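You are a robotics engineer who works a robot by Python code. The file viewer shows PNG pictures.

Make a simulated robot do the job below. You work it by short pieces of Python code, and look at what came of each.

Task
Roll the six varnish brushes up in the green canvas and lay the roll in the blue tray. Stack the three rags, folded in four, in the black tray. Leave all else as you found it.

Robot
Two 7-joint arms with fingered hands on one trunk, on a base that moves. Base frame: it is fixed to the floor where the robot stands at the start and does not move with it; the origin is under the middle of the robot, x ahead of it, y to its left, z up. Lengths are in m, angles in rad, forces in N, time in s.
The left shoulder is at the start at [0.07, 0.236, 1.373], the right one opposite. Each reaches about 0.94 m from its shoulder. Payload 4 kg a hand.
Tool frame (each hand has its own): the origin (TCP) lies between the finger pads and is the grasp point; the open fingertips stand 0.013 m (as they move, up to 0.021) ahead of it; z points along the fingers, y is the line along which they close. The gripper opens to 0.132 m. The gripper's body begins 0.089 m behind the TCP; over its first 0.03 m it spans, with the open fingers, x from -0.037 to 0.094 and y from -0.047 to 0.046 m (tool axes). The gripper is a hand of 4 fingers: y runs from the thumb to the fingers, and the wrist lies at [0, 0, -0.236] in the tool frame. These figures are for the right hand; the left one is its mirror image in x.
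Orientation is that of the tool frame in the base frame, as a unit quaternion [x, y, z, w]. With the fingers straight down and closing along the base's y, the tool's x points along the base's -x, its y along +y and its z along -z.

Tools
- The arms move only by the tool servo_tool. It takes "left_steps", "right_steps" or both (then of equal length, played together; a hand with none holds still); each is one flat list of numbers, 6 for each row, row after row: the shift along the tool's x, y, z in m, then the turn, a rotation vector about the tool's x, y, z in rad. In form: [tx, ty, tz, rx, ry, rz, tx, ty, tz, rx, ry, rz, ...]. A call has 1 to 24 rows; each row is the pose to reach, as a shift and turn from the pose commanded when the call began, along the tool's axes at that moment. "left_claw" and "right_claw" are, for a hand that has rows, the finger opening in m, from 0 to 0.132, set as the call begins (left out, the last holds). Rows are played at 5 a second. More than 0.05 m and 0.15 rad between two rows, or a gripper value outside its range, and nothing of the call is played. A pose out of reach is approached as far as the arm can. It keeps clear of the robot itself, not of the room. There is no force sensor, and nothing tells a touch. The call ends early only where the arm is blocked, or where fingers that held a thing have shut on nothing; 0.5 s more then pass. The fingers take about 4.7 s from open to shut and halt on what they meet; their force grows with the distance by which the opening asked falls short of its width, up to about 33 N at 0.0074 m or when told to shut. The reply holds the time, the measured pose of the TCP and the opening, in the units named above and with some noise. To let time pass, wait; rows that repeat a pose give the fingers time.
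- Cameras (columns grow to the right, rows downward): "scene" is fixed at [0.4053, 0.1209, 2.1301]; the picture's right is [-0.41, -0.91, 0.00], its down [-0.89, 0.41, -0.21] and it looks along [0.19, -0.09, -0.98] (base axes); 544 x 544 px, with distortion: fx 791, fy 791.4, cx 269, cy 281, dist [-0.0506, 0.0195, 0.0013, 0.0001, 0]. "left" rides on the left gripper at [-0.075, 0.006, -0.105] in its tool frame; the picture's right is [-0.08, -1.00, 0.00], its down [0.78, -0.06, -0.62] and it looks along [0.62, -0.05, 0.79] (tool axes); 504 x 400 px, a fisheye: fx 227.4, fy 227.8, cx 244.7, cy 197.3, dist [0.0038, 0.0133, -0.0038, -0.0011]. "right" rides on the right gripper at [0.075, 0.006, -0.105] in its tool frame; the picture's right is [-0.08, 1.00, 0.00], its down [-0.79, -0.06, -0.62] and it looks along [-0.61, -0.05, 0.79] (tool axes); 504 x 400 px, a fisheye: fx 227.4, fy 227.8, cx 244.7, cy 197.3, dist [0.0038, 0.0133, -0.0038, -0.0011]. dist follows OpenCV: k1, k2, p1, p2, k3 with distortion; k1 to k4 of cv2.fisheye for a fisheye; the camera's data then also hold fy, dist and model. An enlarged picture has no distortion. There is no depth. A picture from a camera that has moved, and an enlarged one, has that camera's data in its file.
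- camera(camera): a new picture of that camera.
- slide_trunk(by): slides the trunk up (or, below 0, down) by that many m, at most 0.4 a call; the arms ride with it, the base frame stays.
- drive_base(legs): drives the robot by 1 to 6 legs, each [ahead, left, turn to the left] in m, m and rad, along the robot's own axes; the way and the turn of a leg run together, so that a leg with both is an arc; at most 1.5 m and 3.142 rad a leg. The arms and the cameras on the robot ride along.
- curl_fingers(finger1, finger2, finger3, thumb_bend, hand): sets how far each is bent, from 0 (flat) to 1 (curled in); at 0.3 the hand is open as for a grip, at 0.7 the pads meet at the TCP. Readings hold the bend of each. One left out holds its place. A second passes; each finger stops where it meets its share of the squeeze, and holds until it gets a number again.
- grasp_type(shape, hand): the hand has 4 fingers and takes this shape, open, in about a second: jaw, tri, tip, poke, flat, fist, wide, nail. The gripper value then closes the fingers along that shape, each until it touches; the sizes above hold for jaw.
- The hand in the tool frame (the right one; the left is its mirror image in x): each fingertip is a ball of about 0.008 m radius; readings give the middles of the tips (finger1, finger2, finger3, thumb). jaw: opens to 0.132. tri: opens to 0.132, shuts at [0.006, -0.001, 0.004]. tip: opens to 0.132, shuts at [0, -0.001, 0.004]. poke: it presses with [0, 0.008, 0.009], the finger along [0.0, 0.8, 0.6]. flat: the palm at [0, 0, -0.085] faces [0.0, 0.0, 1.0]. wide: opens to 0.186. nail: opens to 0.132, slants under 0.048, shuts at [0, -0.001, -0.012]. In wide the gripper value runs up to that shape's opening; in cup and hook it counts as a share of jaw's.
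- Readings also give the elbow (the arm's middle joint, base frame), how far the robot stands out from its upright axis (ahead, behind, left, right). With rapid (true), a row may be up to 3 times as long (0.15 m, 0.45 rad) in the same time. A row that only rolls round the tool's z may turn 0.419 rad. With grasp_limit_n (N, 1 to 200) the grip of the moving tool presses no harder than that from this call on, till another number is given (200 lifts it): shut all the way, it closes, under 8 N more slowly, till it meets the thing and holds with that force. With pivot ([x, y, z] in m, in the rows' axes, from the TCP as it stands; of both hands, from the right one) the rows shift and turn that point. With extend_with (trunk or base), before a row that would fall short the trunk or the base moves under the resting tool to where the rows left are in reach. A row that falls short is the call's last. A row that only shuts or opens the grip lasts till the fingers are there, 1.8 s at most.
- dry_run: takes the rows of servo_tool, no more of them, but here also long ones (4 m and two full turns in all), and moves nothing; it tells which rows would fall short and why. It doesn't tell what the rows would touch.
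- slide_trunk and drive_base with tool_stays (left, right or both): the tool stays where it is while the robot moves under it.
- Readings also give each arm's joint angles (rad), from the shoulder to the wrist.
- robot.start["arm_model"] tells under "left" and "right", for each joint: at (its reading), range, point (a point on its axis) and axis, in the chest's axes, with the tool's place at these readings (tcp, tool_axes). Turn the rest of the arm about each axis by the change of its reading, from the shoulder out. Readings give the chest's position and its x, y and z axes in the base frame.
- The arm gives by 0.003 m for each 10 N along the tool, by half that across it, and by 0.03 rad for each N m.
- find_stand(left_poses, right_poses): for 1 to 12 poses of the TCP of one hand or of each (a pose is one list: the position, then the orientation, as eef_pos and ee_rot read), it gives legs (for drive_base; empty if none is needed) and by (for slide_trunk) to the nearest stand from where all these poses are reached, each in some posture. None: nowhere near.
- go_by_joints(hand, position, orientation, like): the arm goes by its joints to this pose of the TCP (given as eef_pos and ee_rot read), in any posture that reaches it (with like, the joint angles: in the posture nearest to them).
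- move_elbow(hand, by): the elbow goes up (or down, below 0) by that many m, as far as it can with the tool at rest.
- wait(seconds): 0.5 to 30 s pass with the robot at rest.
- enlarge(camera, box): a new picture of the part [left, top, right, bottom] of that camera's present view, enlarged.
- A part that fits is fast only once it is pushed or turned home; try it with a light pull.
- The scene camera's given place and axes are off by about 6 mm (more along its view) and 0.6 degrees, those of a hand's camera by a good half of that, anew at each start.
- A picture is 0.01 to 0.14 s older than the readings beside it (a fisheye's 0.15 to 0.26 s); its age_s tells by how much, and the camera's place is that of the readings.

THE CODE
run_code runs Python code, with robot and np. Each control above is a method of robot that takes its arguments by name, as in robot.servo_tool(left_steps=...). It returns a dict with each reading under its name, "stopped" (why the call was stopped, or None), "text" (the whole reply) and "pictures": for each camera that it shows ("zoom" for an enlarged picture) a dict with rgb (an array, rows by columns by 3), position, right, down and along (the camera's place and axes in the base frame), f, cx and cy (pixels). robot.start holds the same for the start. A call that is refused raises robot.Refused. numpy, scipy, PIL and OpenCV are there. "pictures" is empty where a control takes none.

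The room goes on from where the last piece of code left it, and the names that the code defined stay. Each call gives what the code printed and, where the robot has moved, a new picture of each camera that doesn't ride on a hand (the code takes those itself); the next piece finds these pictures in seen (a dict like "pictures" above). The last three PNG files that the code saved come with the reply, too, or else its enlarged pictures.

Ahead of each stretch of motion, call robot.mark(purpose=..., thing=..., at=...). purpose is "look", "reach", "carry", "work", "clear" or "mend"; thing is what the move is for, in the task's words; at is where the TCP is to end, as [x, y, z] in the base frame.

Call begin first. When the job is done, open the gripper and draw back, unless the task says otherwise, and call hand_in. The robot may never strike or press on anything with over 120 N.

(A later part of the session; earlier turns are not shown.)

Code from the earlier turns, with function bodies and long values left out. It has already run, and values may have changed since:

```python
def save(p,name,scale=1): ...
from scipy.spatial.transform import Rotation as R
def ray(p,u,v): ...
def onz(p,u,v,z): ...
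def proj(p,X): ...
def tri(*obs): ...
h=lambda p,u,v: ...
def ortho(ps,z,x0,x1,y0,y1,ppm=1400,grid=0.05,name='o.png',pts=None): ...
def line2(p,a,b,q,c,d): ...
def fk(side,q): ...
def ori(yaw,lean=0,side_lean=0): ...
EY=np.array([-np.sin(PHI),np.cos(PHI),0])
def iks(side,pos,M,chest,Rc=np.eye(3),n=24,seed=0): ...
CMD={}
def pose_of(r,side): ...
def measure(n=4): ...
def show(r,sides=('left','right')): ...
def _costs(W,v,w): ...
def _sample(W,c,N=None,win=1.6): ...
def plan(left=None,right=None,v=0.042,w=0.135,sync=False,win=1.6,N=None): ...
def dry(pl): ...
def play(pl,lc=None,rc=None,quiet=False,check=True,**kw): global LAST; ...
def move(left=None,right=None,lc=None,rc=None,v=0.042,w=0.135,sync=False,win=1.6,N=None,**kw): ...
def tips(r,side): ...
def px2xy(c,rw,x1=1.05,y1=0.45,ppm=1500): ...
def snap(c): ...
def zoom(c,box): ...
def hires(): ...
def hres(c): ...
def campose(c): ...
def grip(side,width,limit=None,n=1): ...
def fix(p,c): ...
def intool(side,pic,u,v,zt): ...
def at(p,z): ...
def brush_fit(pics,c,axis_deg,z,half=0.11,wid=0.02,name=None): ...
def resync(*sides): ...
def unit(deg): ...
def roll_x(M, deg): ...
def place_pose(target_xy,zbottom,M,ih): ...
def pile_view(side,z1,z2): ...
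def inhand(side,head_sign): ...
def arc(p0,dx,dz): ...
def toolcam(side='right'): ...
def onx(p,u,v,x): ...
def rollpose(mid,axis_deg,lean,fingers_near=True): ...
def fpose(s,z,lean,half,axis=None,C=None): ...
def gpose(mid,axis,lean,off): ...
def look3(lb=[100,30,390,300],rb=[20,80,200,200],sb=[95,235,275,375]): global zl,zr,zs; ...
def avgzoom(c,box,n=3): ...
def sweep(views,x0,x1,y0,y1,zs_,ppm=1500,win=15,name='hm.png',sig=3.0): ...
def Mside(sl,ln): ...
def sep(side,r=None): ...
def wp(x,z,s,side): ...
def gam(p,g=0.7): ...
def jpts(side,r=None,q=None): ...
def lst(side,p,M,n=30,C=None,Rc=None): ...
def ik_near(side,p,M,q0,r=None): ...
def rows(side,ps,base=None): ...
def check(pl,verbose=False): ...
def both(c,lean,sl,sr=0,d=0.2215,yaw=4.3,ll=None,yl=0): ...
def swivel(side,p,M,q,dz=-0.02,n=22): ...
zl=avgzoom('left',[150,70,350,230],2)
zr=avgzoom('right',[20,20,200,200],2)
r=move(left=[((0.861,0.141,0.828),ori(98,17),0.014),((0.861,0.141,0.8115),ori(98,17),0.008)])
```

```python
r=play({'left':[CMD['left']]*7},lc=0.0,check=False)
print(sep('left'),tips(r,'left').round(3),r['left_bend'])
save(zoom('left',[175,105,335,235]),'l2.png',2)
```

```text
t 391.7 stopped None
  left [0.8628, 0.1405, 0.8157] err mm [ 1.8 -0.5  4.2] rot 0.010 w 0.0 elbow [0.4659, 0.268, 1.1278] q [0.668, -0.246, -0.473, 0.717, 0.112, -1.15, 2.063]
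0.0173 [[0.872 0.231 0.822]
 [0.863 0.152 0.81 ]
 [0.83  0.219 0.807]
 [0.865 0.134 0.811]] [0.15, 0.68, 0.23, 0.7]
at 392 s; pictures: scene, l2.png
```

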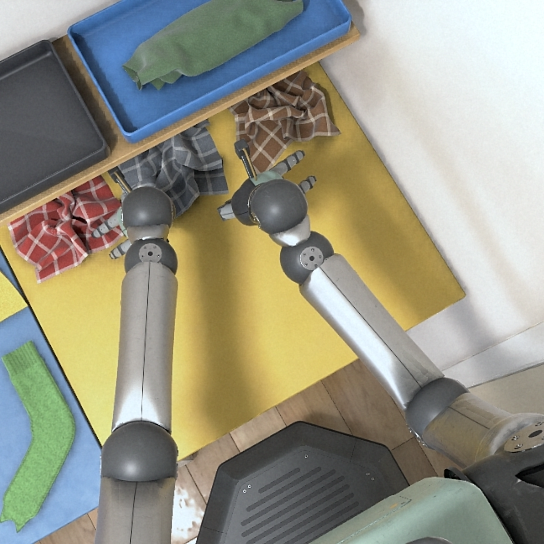

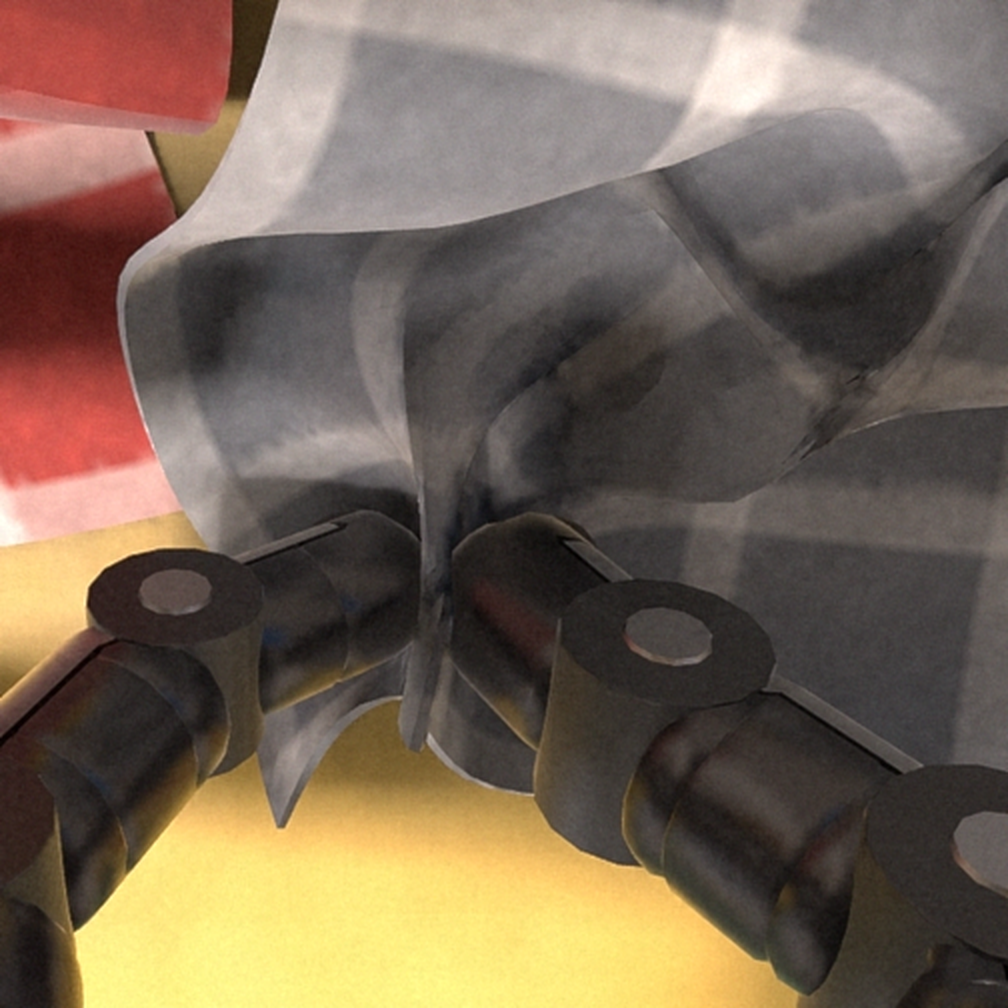

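```python
robot.mark(purpose='work',thing='grey rag, draw its near edge straight',at=[0.745,0.205,0.842])
r=move(left=[((0.853,0.142,0.842),None,0.012),((0.80,0.165,0.848),ori(102,14),0.025),((0.745,0.205,0.842),ori(108,10),0.025)])
print(sep('left'))
hs=hires(); ortho(hs,0.805,0.66,1.0,-0.1,0.36,ppm=2300,grid=0.02,name='o.png')
save(snap('right'),'r.png',2); save(snap('left'),'l.png',2)
```

```text
t 394.5 stopped None
  left [0.7448, 0.2047, 0.8423] err mm [-0.2 -0.3  0.3] rot 0.004 w 0.0 elbow [0.3631, 0.3221, 1.0511] q [0.302, -0.066, -0.463, 1.429, 0.244, -1.566, 2.033]
0.0179
at 395 s; pictures: scene, o.png, r.png, l.png
```

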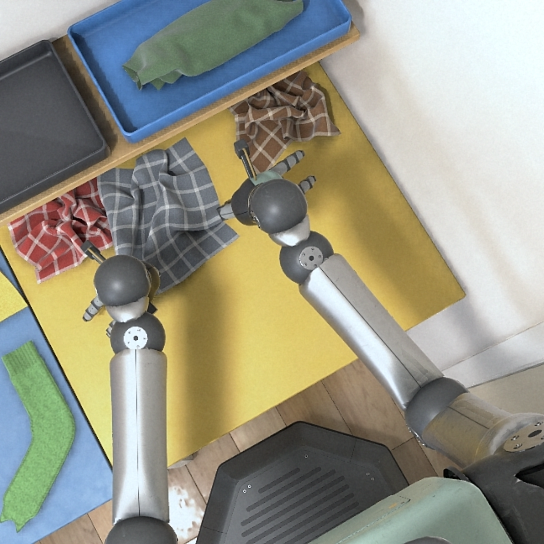

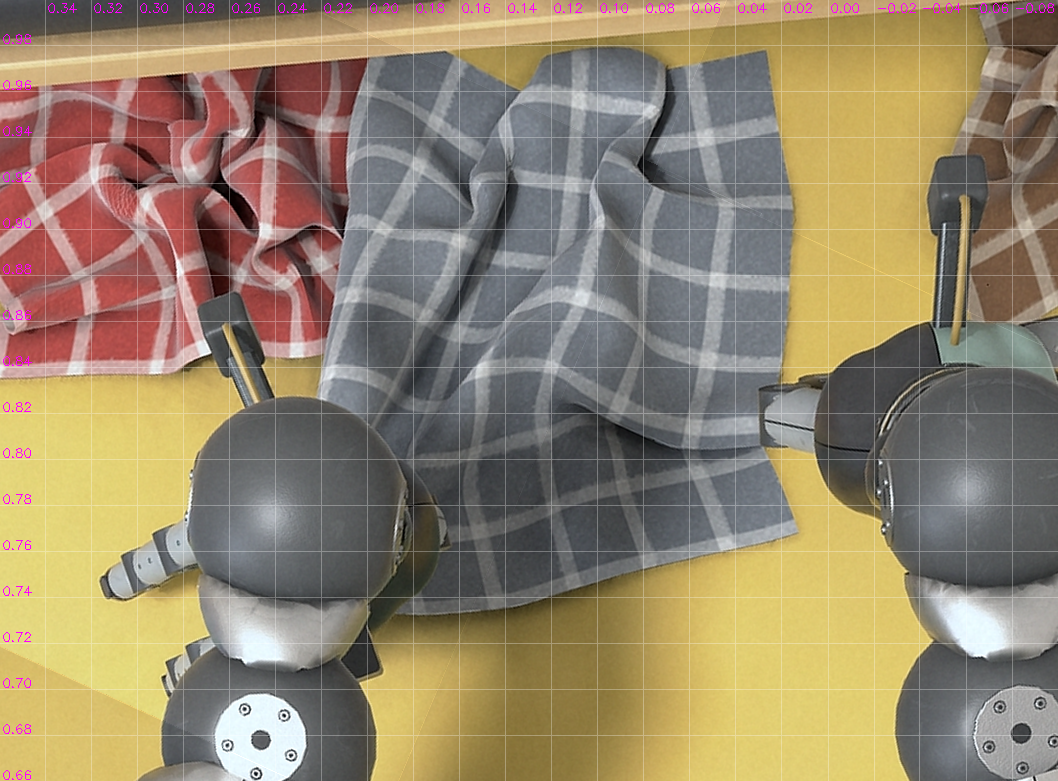

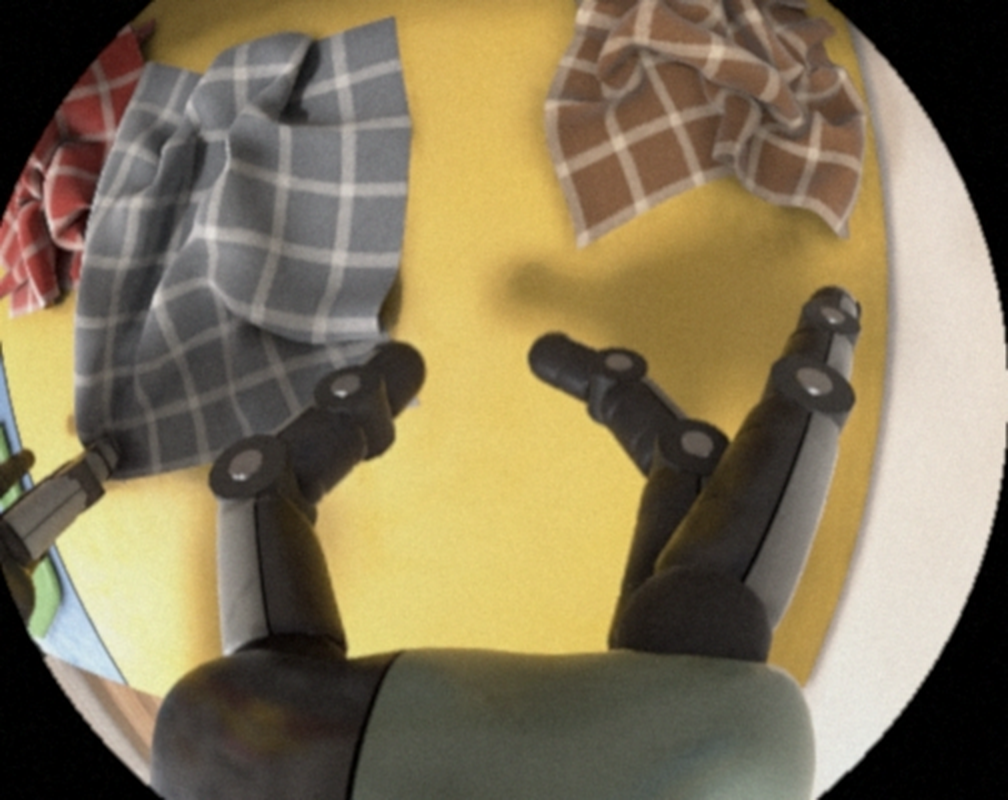

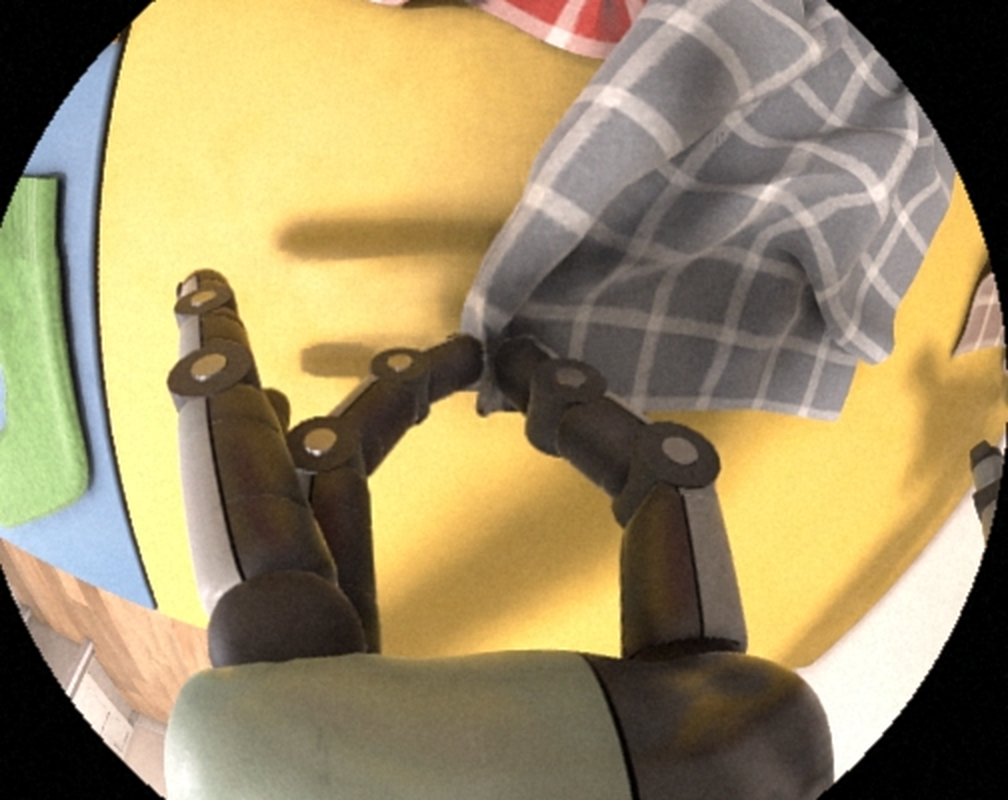

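```python
am=robot.start['arm_model']
print([ (round(j['range'][0],2),round(j['range'][1],2)) for j in am['left']['joints']] if 'joints' in am['left'] else am['left'].keys())
pl=plan(right=[((0.778,0.040,0.868),ori(-79,14),0.02),((0.774,0.0525,0.835),ori(-77.5,10),0.014),((0.774,0.0525,0.8115),ori(-77.5,10),0.008)])
print(check(pl,True))
```

```text
dict_keys(['at', 'range', 'point', 'axis', 'slides', 'tcp', 'tool_axes'])
right [ 0.798 -0.015  0.888] [ 0.19  0.03 -0.23  1.66  0.19 -1.43  1.61] [ 0.36 -0.12  1.04] 0.0
right [0.787 0.016 0.877] [ 0.24  0.01 -0.3   1.59  0.18 -1.51  1.62] [ 0.38 -0.11  1.04] 0.0
right [0.777 0.043 0.86 ] [ 0.29 -0.02 -0.34  1.49  0.17 -1.56  1.62] [ 0.39 -0.09  1.05] 0.0
right [0.774 0.051 0.837] [ 0.31 -0.05 -0.33  1.4   0.16 -1.53  1.61] [ 0.4  -0.08  1.05] 0.0
right [0.774 0.052 0.82 ] [ 0.31 -0.06 -0.33  1.35  0.15 -1.49  1.61] [ 0.4  -0.08  1.05] 0.0
right [0.774 0.052 0.812] [ 0.31 -0.06 -0.32  1.32  0.15 -1.47  1.61] [ 0.4  -0.08  1.05] 0.0
right [0.774 0.052 0.812] [ 0.31 -0.06 -0.32  1.32  0.15 -1.47  1.61] [ 0.4  -0.08  1.05] 0.0
{'right': (np.float64(0.0), np.float64(0.34), np.float64(-0.12))}
at 395 s; pictures: none, as the robot has not moved
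```

```python
print(np.round(am['left']['range'],2)); print(np.round(am['right']['range'],2))
robot.mark(purpose='reach',thing='grey rag, right corner',at=[0.774,0.0525,0.8115])
r=play(pl,rc=0.038,grasp_limit_n=20)
print(tips(r,'right').round(3))
save(zoom('right',[165,105,325,235]),'r1.png',2)
```

```text
[[-1.15  2.97]
 [-0.4   2.57]
 [-2.57  2.57]
 [ 0.03  2.51]
 [-1.47  1.47]
 [-2.01  2.01]
 [-3.    3.  ]]
[[-1.15  2.97]
 [-0.4   2.57]
 [-2.57  2.57]
 [ 0.03  2.51]
 [-1.47  1.47]
 [-2.01  2.01]
 [-3.    3.  ]]
t 397.6 stopped None
  right [0.7757, 0.052, 0.8141] err mm [ 1.7 -0.5  2.6] rot 0.009 w 0.0384 elbow [0.3949, -0.0781, 1.051] q [0.304, -0.066, -0.314, 1.34, 0.169, -1.477, 1.58]
[[ 0.818 -0.043  0.832]
 [ 0.783  0.026  0.81 ]
 [ 0.774 -0.053  0.824]
 [ 0.77   0.079  0.809]]
at 398 s; pictures: scene, r1.png
```

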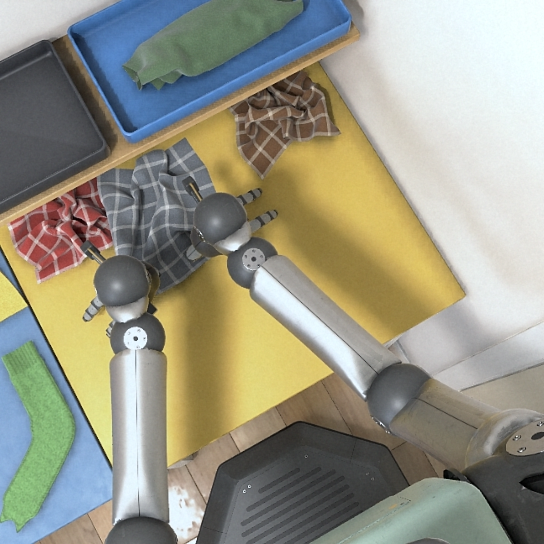

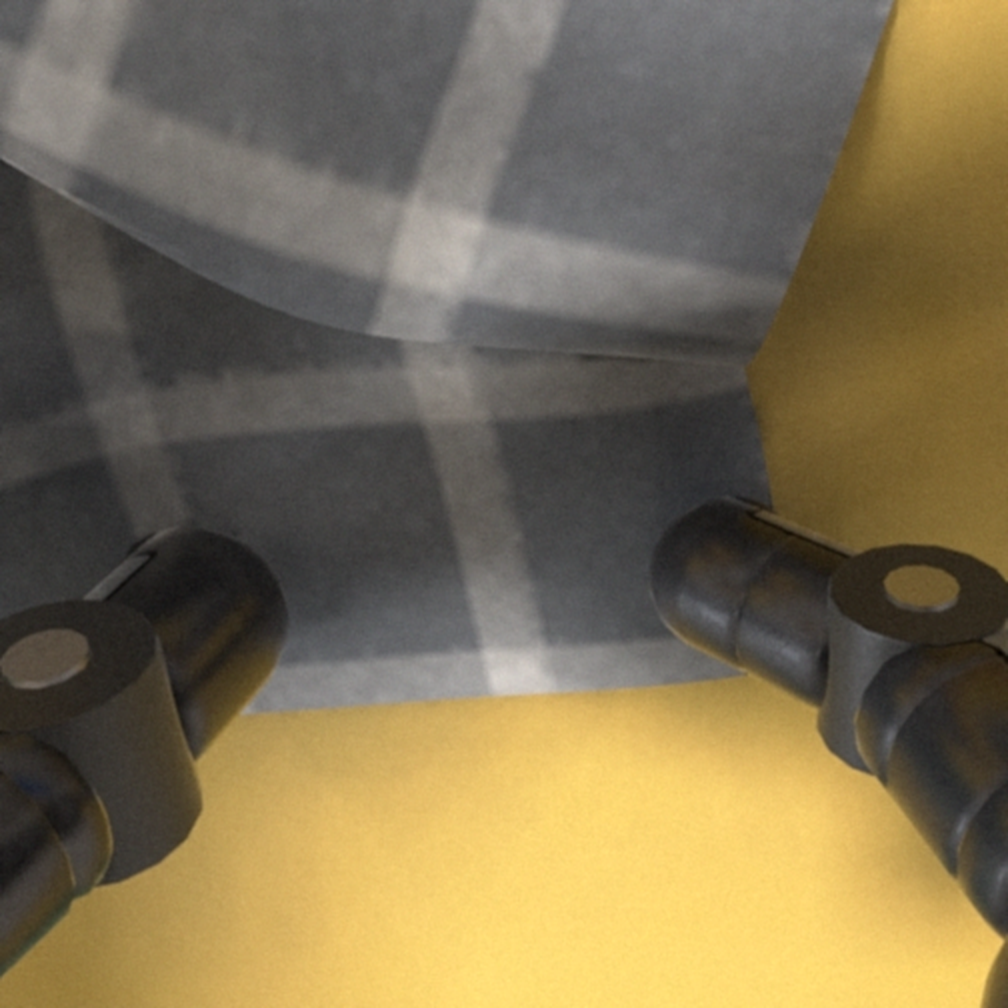

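```python
pl=plan(left=[((0.748,0.190,0.838),None,0.004)],right=[(CMD['right'][0],None,0.01,5)],N=7)
r=play(pl,rc=0.0)
print(sep('left'),sep('right'),r['right_bend'])
save(zoom('right',[165,105,325,235]),'r1.png',2); save(snap('left'),'l.png',2)
```

```text
t 405.2 stopped None
  left [0.7482, 0.19, 0.8382] err mm [0.2 0.  0.2] rot 0.004 w 0.0 elbow [0.37, 0.3149, 1.054] q [0.323, -0.087, -0.489, 1.381, 0.257, -1.546, 2.049]
  right [0.7758, 0.0522, 0.8142] err mm [ 1.8 -0.3  2.7] rot 0.005 w 0.0 elbow [0.3959, -0.0789, 1.0512] q [0.305, -0.065, -0.319, 1.339, 0.171, -1.478, 1.581]
0.0179 0.0089 [0.27, 0.72, 0.26, 0.7]
at 405 s; pictures: scene, r1.png, l.png
```

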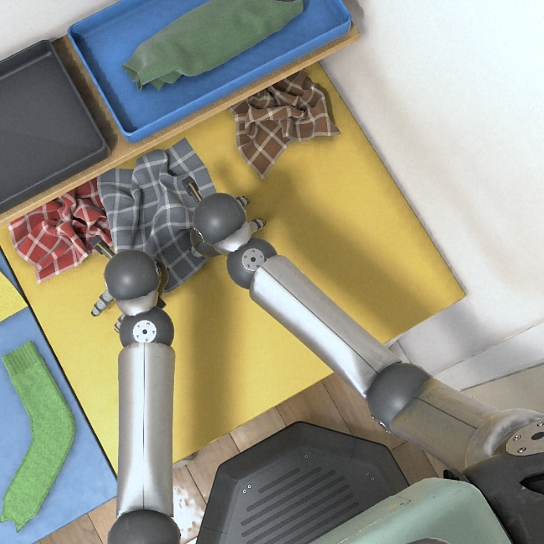

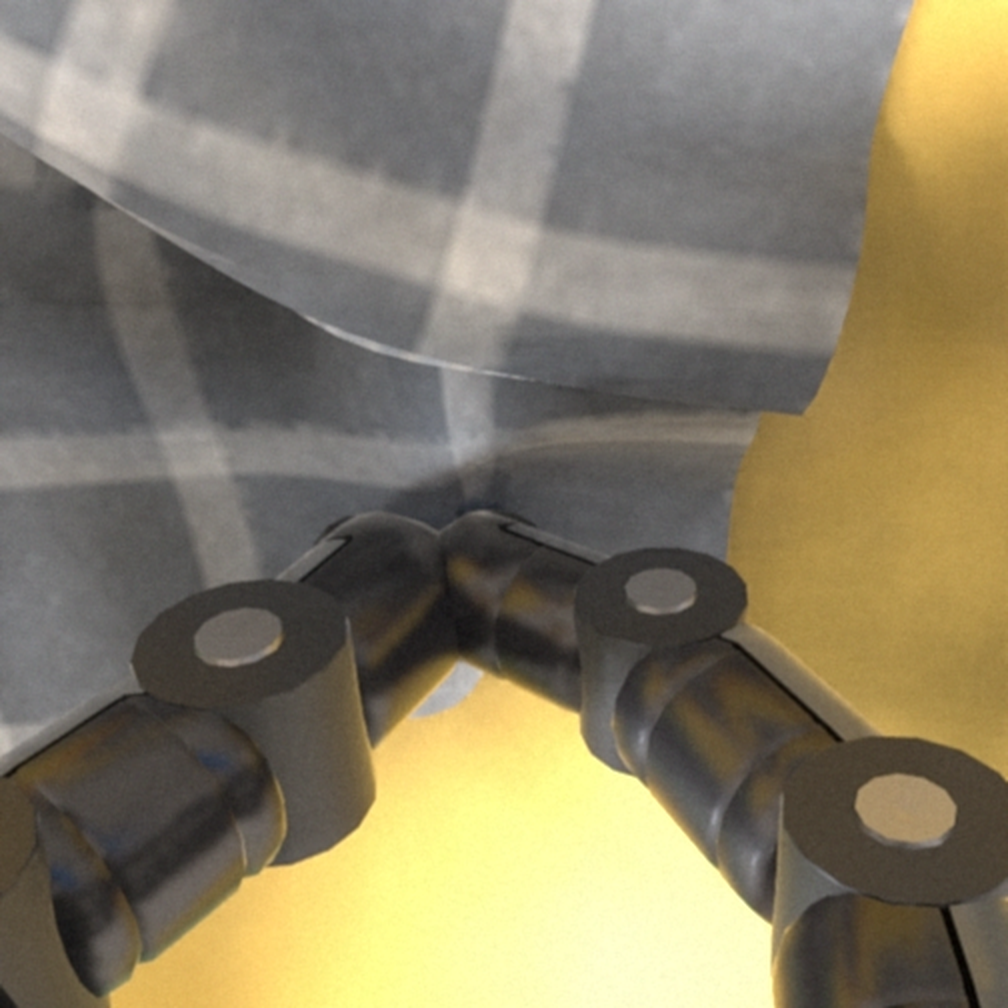

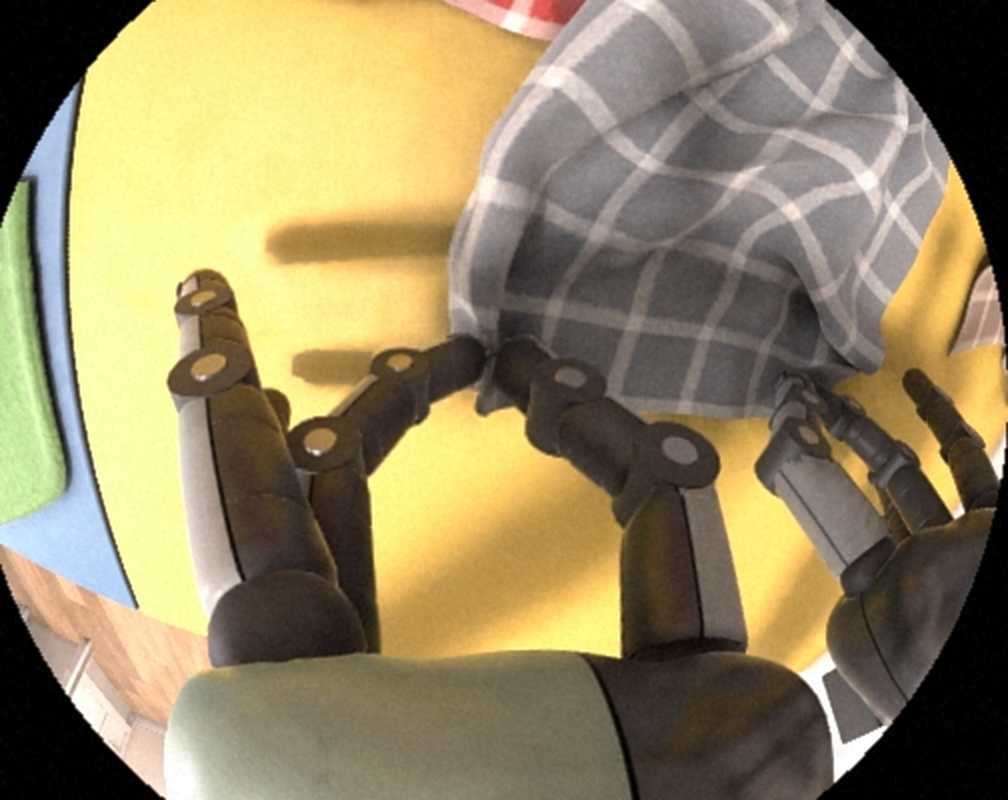

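```python
def ol(yaw,lean=0,roll=0):
    """closing line level along yaw; lean about that line (wrist toward the robot); roll>0 lowers the finger side"""
    a=np.radians(yaw); y=np.array([np.cos(a),np.sin(a),0]); z=np.array([0,0,-1.]); M=np.stack([np.cross(y,z),y,z],1)
    ax=y if y@EY>0 else -y
    M=R.from_rotvec(-np.radians(lean)*ax).as_matrix()@M
    return M@R.from_rotvec([np.radians(roll),0,0]).as_matrix()
M=ol(-77.5,8,1.0); print(M.round(3))
robot.mark(purpose='mend',thing='grey rag, right corner',at=[0.778,0.052,0.811])
pl=plan(left=[((0.750,0.182,0.832),None,0.002)],right=[((0.776,0.052,0.826),M,0.005),((0.778,0.052,0.826),M,0.001,4),((0.778,0.052,0.811),M,0.006)])
print(len(pl['right']))
r=play(pl,rc=0.04)
print(tips(r,'right').round(4))
save(zoom('right',[165,105,325,235]),'r1.png',2); save(snap('left'),'l.png',2)
```

```text
[[ 0.967  0.219  0.132]
 [ 0.214 -0.976  0.047]
 [ 0.139 -0.017 -0.99 ]]
12
t 407.7 stopped None
  left [0.7499, 0.1819, 0.832] err mm [-0.1 -0.1  0. ] rot 0.004 w 0.0 elbow [0.3719, 0.3098, 1.056] q [0.332, -0.099, -0.497, 1.346, 0.262, -1.524, 2.054]
  right [0.7795, 0.0508, 0.8139] err mm [ 1.5 -1.2  2.9] rot 0.007 w 0.0395 elbow [0.403, -0.07, 1.055] q [0.328, -0.094, -0.255, 1.302, 0.154, -1.494, 1.546]
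[[ 0.8219 -0.0448  0.8278]
 [ 0.7862  0.024   0.8089]
 [ 0.7773 -0.0543  0.8213]
 [ 0.7733  0.08    0.8102]]
at 408 s; pictures: scene, r1.png, l.png
```

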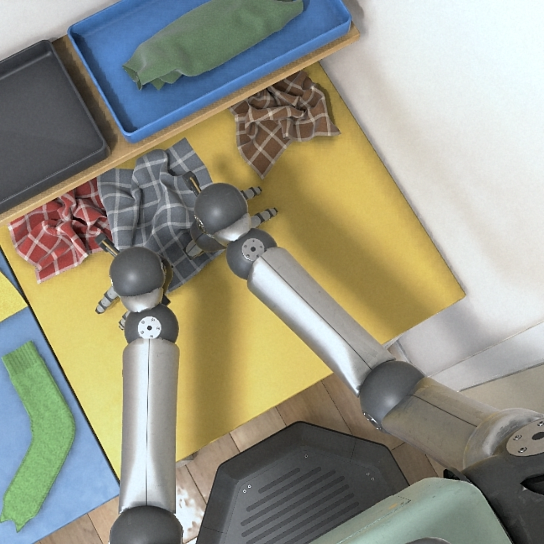

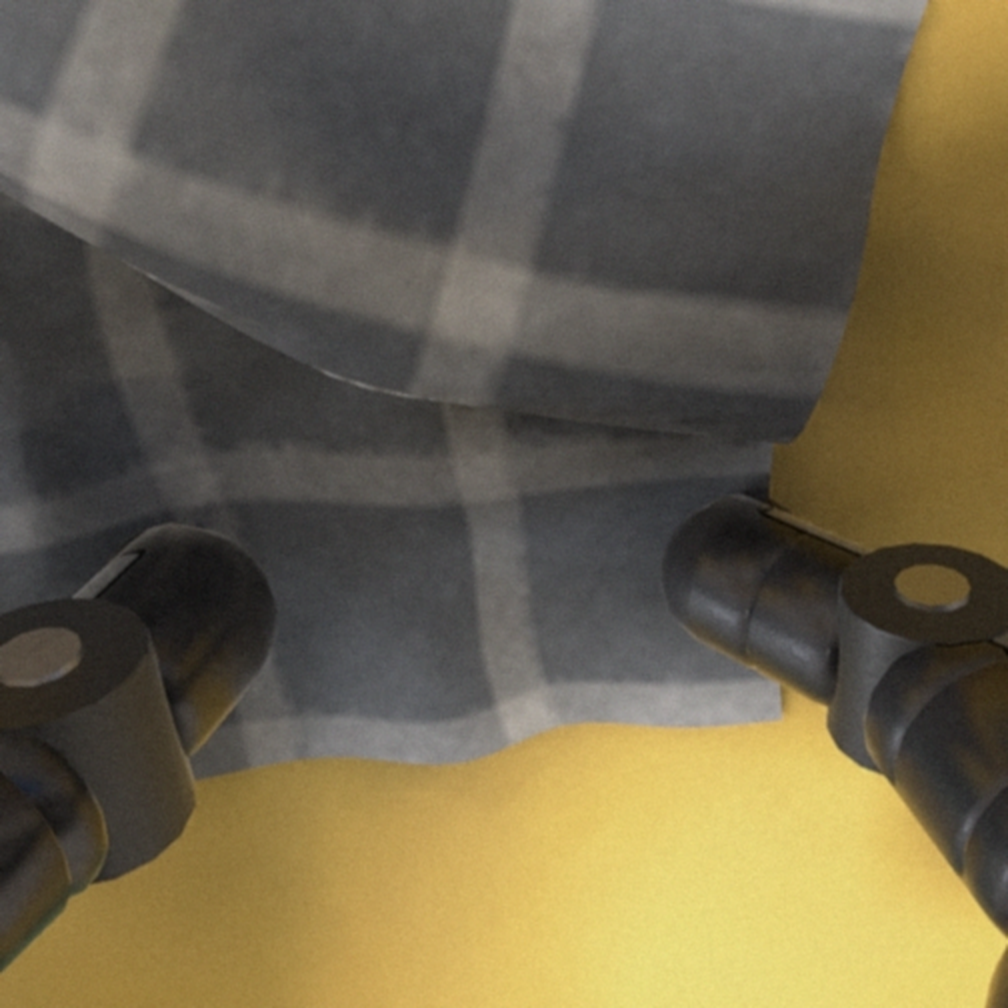

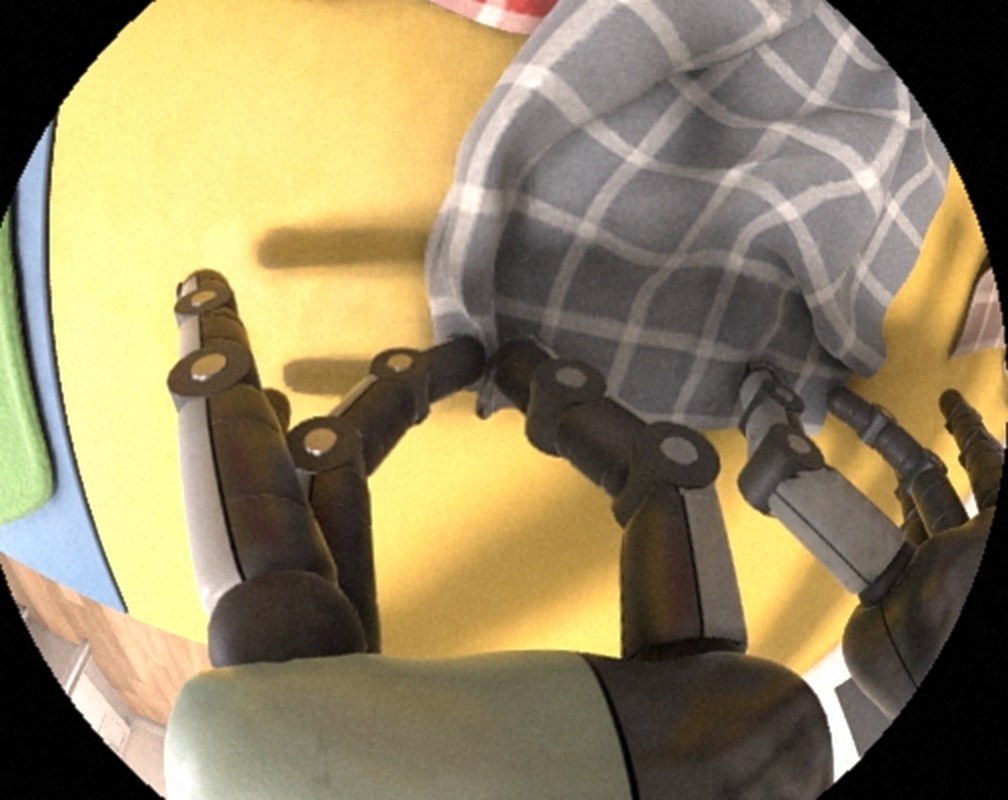

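```python
r=play({'right':[CMD['right']]*7},rc=0.0,check=False)
print(sep('left'),sep('right'),r['right_bend'])
save(zoom('right',[165,105,325,235]),'r1.png',2); save(snap('left'),'l.png',2)
```

```text
t 411.6 stopped None
  right [0.78, 0.0526, 0.8146] err mm [2.  0.6 3.6] rot 0.004 w 0.0 elbow [0.4032, -0.068, 1.0559] q [0.33, -0.099, -0.25, 1.299, 0.15, -1.494, 1.543]
0.0179 0.0178 [0.23, 0.68, 0.26, 0.7]
at 412 s; pictures: scene, r1.png, l.png
```

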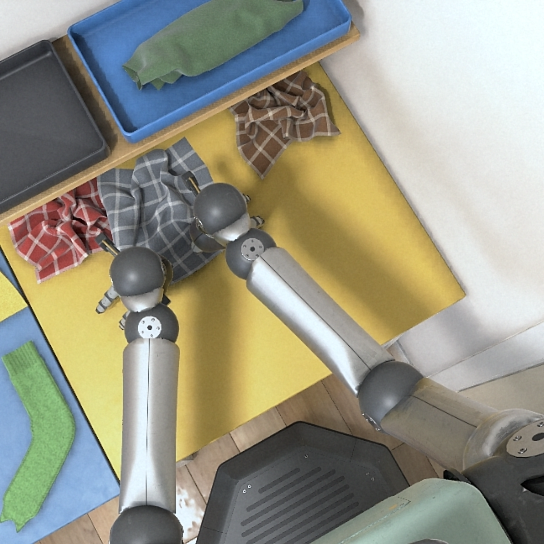

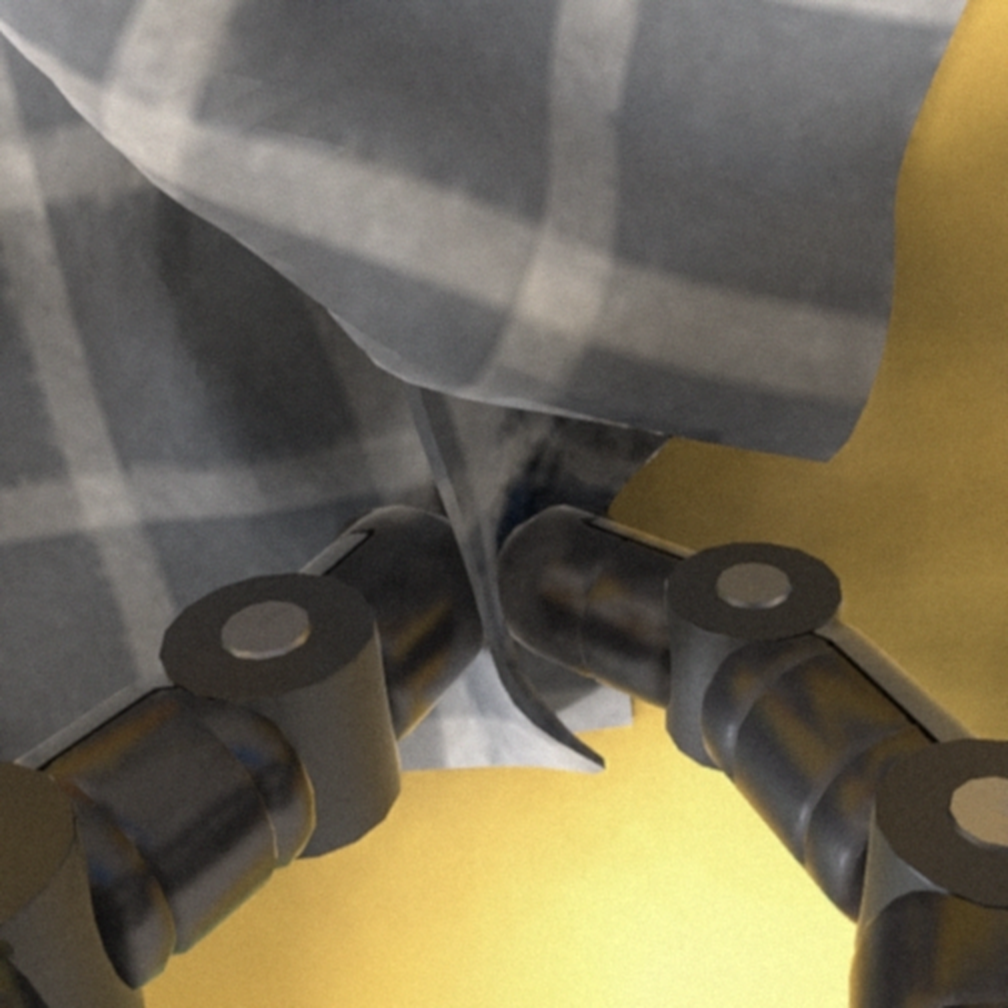

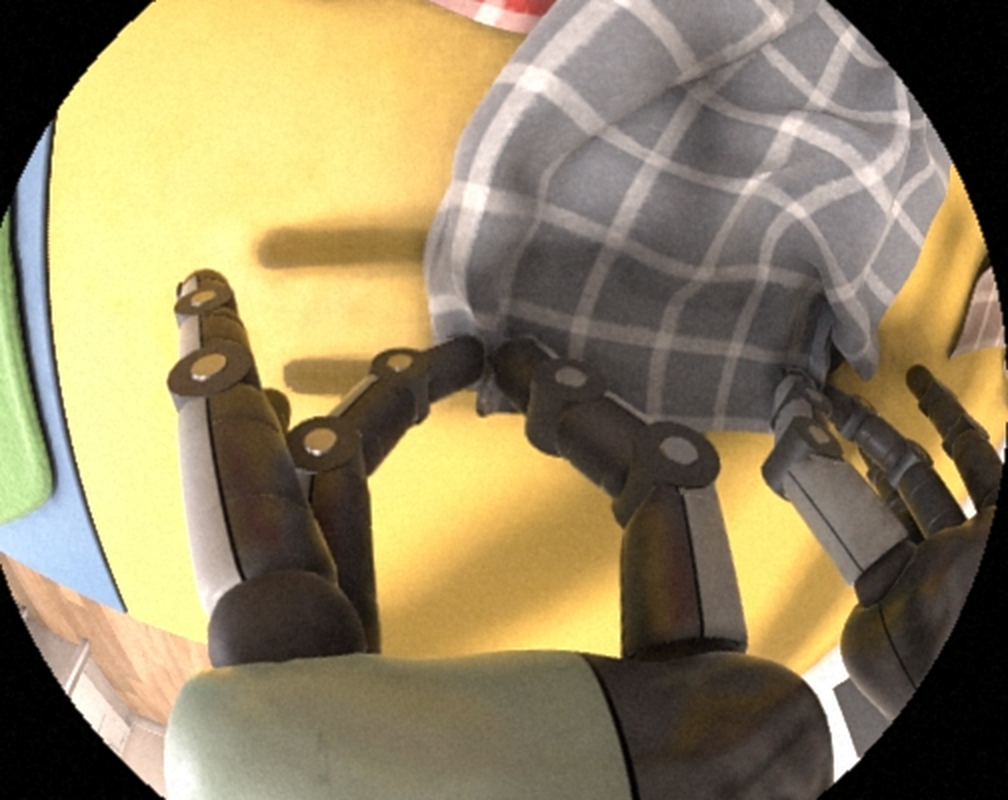

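```python
def pair(c,lean,d=0.138,yaw=94.2,sp=4,sl=0):
    c=np.array(c,float); e=unit(yaw)
    return (c+e*d/2,ol(yaw+sp,lean,sl)),(c-e*d/2,ol(yaw-180-sp,lean,sl))
def plan2(wps,**kw):
    L=[];Rr=[]
    for w in wps:
        a,b=w[0]; L.append((*a,*w[1:])); Rr.append((*b,*w[1:]))
    return plan(L,Rr,sync=True,**kw)
for lean in (15,25,35):
    pl=plan2([(pair((0.745,0.118,0.86),10,0.135,100),0.02),(pair((0.66,0.11,0.96),lean*0.7),),(pair((0.60,0.11,1.035),lean),)])
    print(lean,len(pl['left']),check(pl,False),dry(pl)[:200])
```

```text
15 10 {'left': (np.float64(0.032), np.float64(0.0), np.float64(0.31)), 'right': (np.float64(0.0287), np.float64(0.0), np.float64(-0.15))} left hand would fall short: row 8, 9, 10 (row 8: joint 6 at its end (1 is at the shoulder); short by 0.018 m and 0.017 rad; another posture of the arm reaches the last pose; with extend_with the robot
25 10 {'left': (np.float64(0.0053), np.float64(0.0), np.float64(0.31)), 'right': (np.float64(0.0), np.float64(0.01), np.float64(-0.22))} left hand would fall short: row 10 (row 10: joint 6 at its end (1 is at the shoulder); short by 0.01 m and 0.017 rad; another posture of the arm reaches the last pose; with extend_with the robot looks
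35 10 {'left': (np.float64(0.0), np.float64(0.07), np.float64(0.31)), 'right': (np.float64(0.0), np.float64(0.06), np.float64(-0.28))} every row is in reach
left fingertips at the last pose, as now bent (base frame): [[0.601, 0.268, 1.048], [0.597, 0.19, 1.03], [0.567, 0.253, 1.018], [0.598, 0.172, 1.031]]
right fingertips at the las
at 412 s; pictures: scene
```

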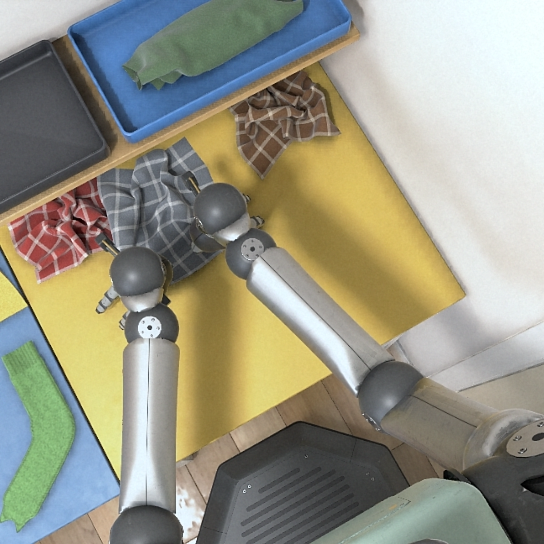

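```python
for (x,z,lean) in [(0.62,1.025,28),(0.63,1.025,24),(0.62,0.945,12),(0.60,0.945,15),(0.60,0.945,20)]:
    pl=plan2([(pair((0.745,0.118,0.86),10,0.135,100),0.02),(pair((0.68,0.13,0.8+(z-0.8)*0.68),lean*0.75),),(pair((x,0.135,z),lean),)])
    print(x,z,lean,len(pl['left']),{k:tuple(map(float,v)) for k,v in check(pl,False).items()},dry(pl)[:60])
```

```text
0.62 1.025 28 10 {'left': (0.0, 0.08, 0.31), 'right': (0.0, 0.09, -0.22)} every row is in reach
left fingertips at the last pose, as n
0.63 1.025 24 10 {'left': (0.0, 0.03, 0.31), 'right': (0.0, 0.04, -0.2)} every row is in reach
left fingertips at the last pose, as n
0.62 0.945 12 9 {'left': (0.0, 0.09, 0.31), 'right': (0.0, 0.09, -0.16)} every row is in reach
left fingertips at the last pose, as n
0.6 0.945 15 9 {'left': (0.0, 0.12, 0.31), 'right': (0.0, 0.12, -0.19)} every row is in reach
left fingertips at the last pose, as n
0.6 0.945 20 9 {'left': (0.0, 0.19, 0.31), 'right': (0.0, 0.2, -0.22)} every row is in reach
left fingertips at the last pose, as n
at 412 s; pictures: scene
```

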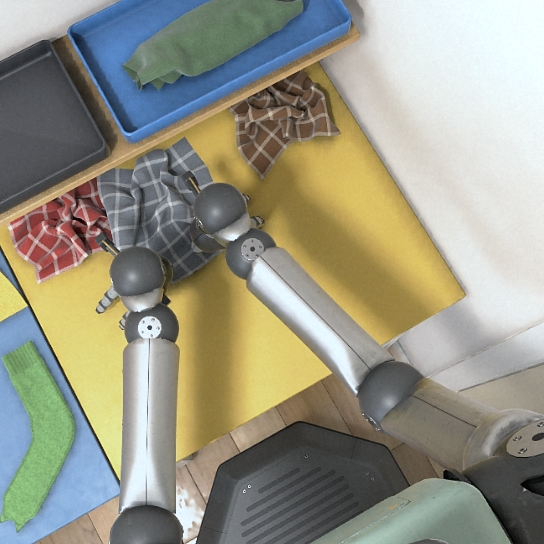

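```python
robot.mark(purpose='work',thing='grey rag, lift to hang it open',at=[0.625,0.135,1.025])
pl=plan2([(pair((0.755,0.117,0.85),10,0.136,100),0.016),(pair((0.70,0.125,0.945),18),0.03),(pair((0.625,0.135,1.025),26),0.03)])
r=play(pl); print(sep('left'),sep('right'))
robot.wait(seconds=0.5) if False else None
hs=hires(); save(zoom('scene',[40,130,320,410]),'s.png',2)
save(snap('right'),'r.png',2); save(snap('left'),'l.png',2)
```

```text
t 414.7 stopped None
  left [0.6202, 0.2037, 1.0251] err mm [ 0.3 -0.1  0.1] rot 0.001 w 0.0 elbow [0.3408, 0.444, 1.055] q [0.291, 0.318, -0.857, 2.278, 0.159, -1.96, 2.382]
  right [0.6306, 0.0649, 1.0242] err mm [ 0.5 -1.3 -0.8] rot 0.005 w 0.0 elbow [0.386, -0.2119, 1.058] q [0.281, 0.36, -0.848, 2.302, 0.211, -1.95, 2.337]
0.0179 0.0178
at 416 s; pictures: scene, s.png, r.png, l.png
```

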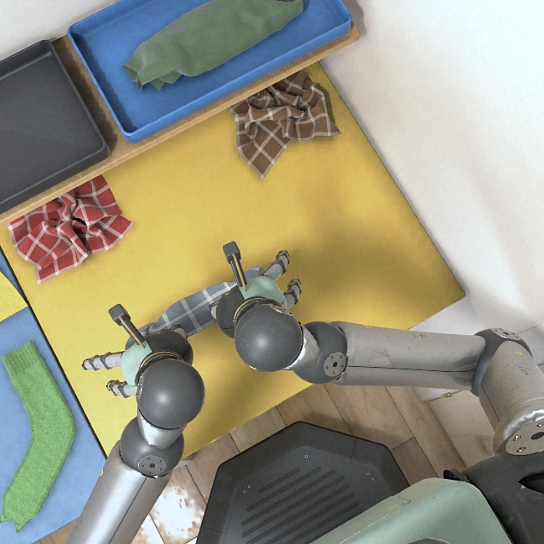

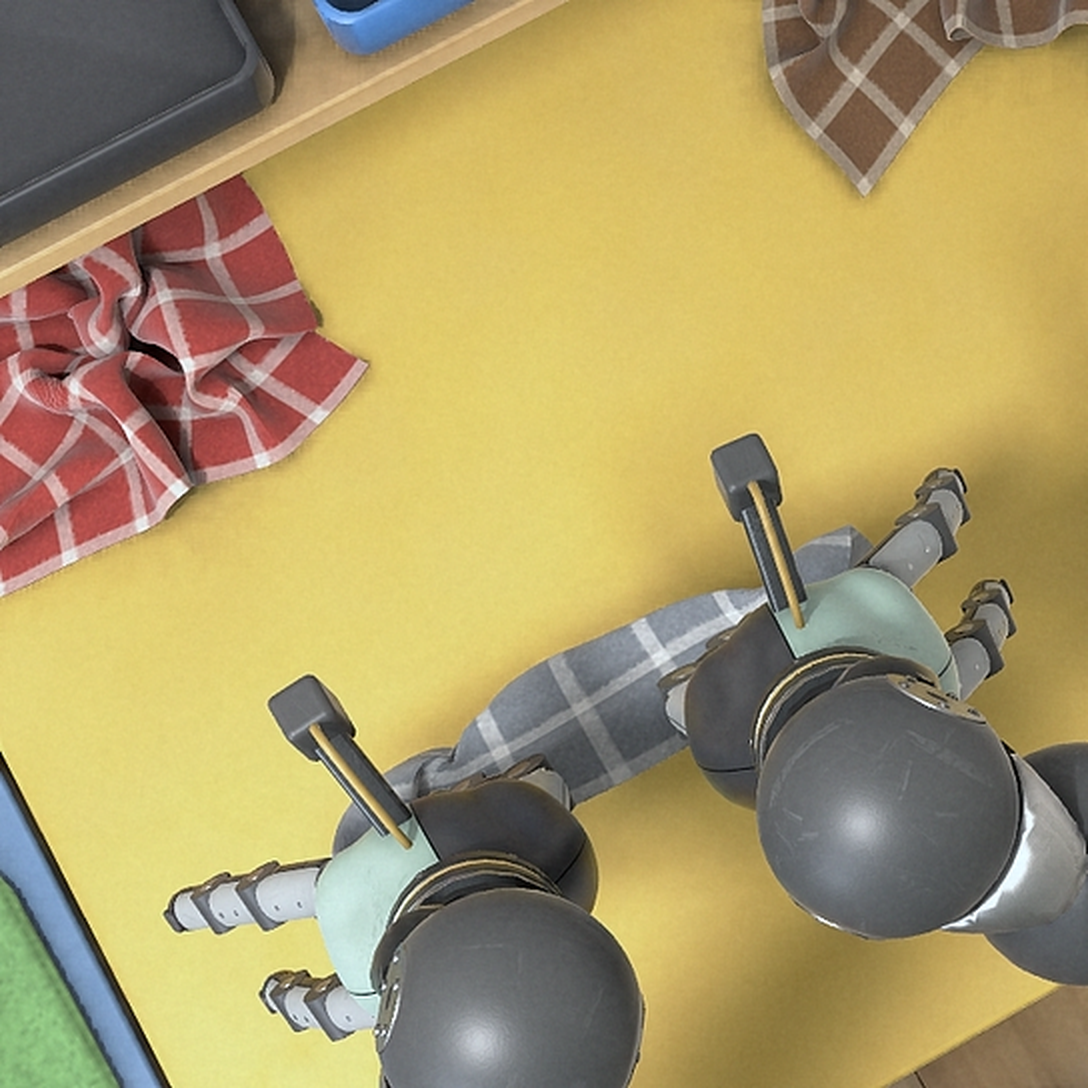

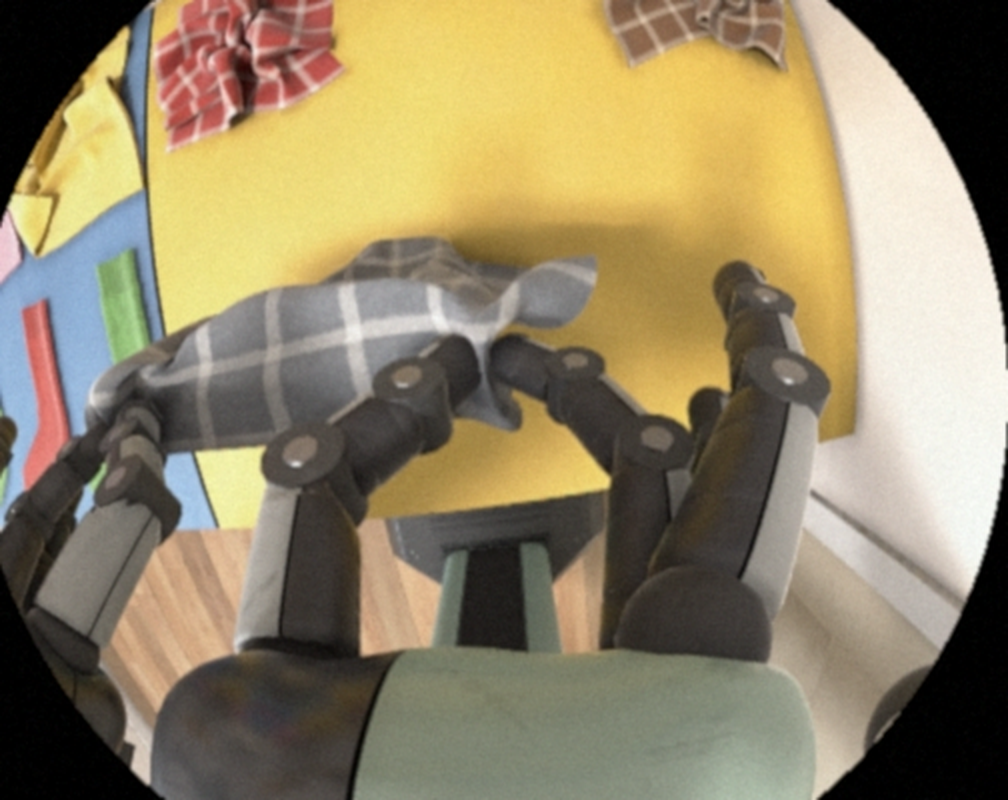

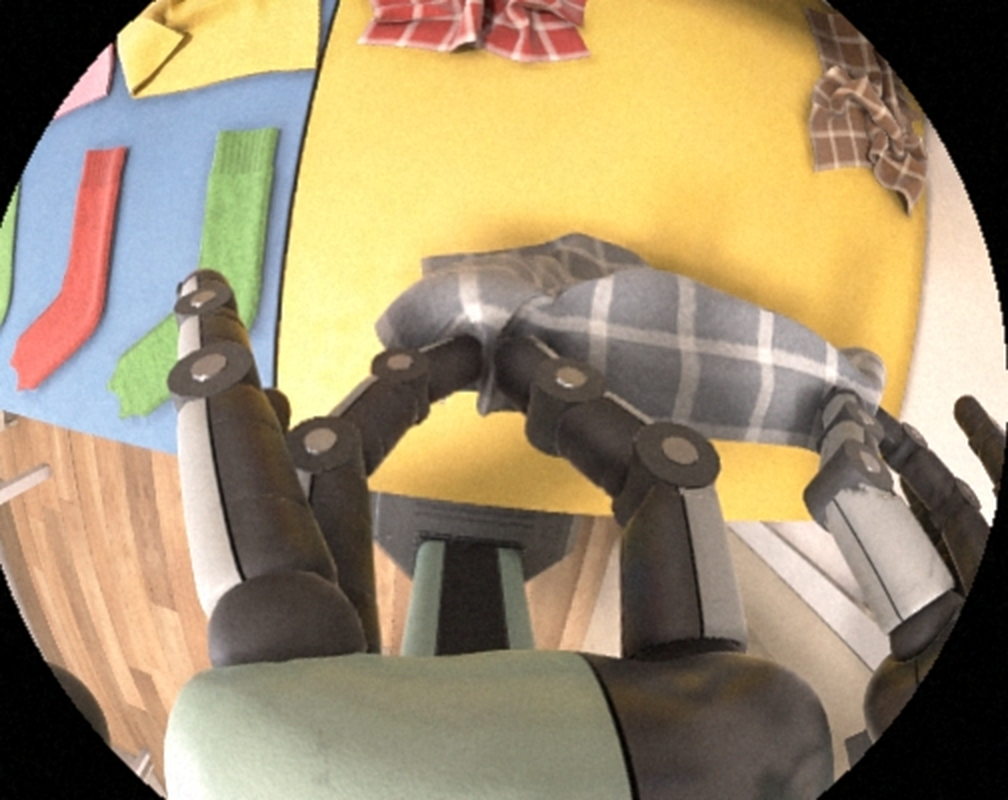

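```python
robot.mark(purpose='work',thing='grey rag, first fold',at=[0.745,0.142,0.90])
pl=plan2([(pair((0.622,0.135,0.992),21),0.016),(pair((0.675,0.138,0.945),14),0.02),(pair((0.745,0.143,0.90),8),0.02)])
print({k:tuple(map(float,v)) for k,v in check(pl,False).items()})
r=play(pl); print(sep('left'),sep('right'))
save(zoom('scene',[40,130,320,410]),'s.png',2)
pr=snap('right'); pl_=snap('left'); save(pr,'r.png',2); save(pl_,'l.png',2)
```

```text
{'left': (0.0, 0.06, 0.33), 'right': (0.0, 0.06, -0.21)}
t 418.7 stopped None
  left [0.7401, 0.2113, 0.9004] err mm [ 0.2 -0.5  0.4] rot 0.002 w 0.0 elbow [0.3772, 0.3299, 1.056] q [0.346, -0.045, -0.471, 1.55, 0.223, -1.761, 1.892]
  right [0.7514, 0.0732, 0.8997] err mm [ 1.3 -1.  -0.3] rot 0.003 w 0.0 elbow [0.4051, -0.0877, 1.0538] q [0.337, -0.024, -0.457, 1.567, 0.286, -1.765, 1.815]
0.0179 0.0183
at 419 s; pictures: scene, s.png, r.png, l.png
```

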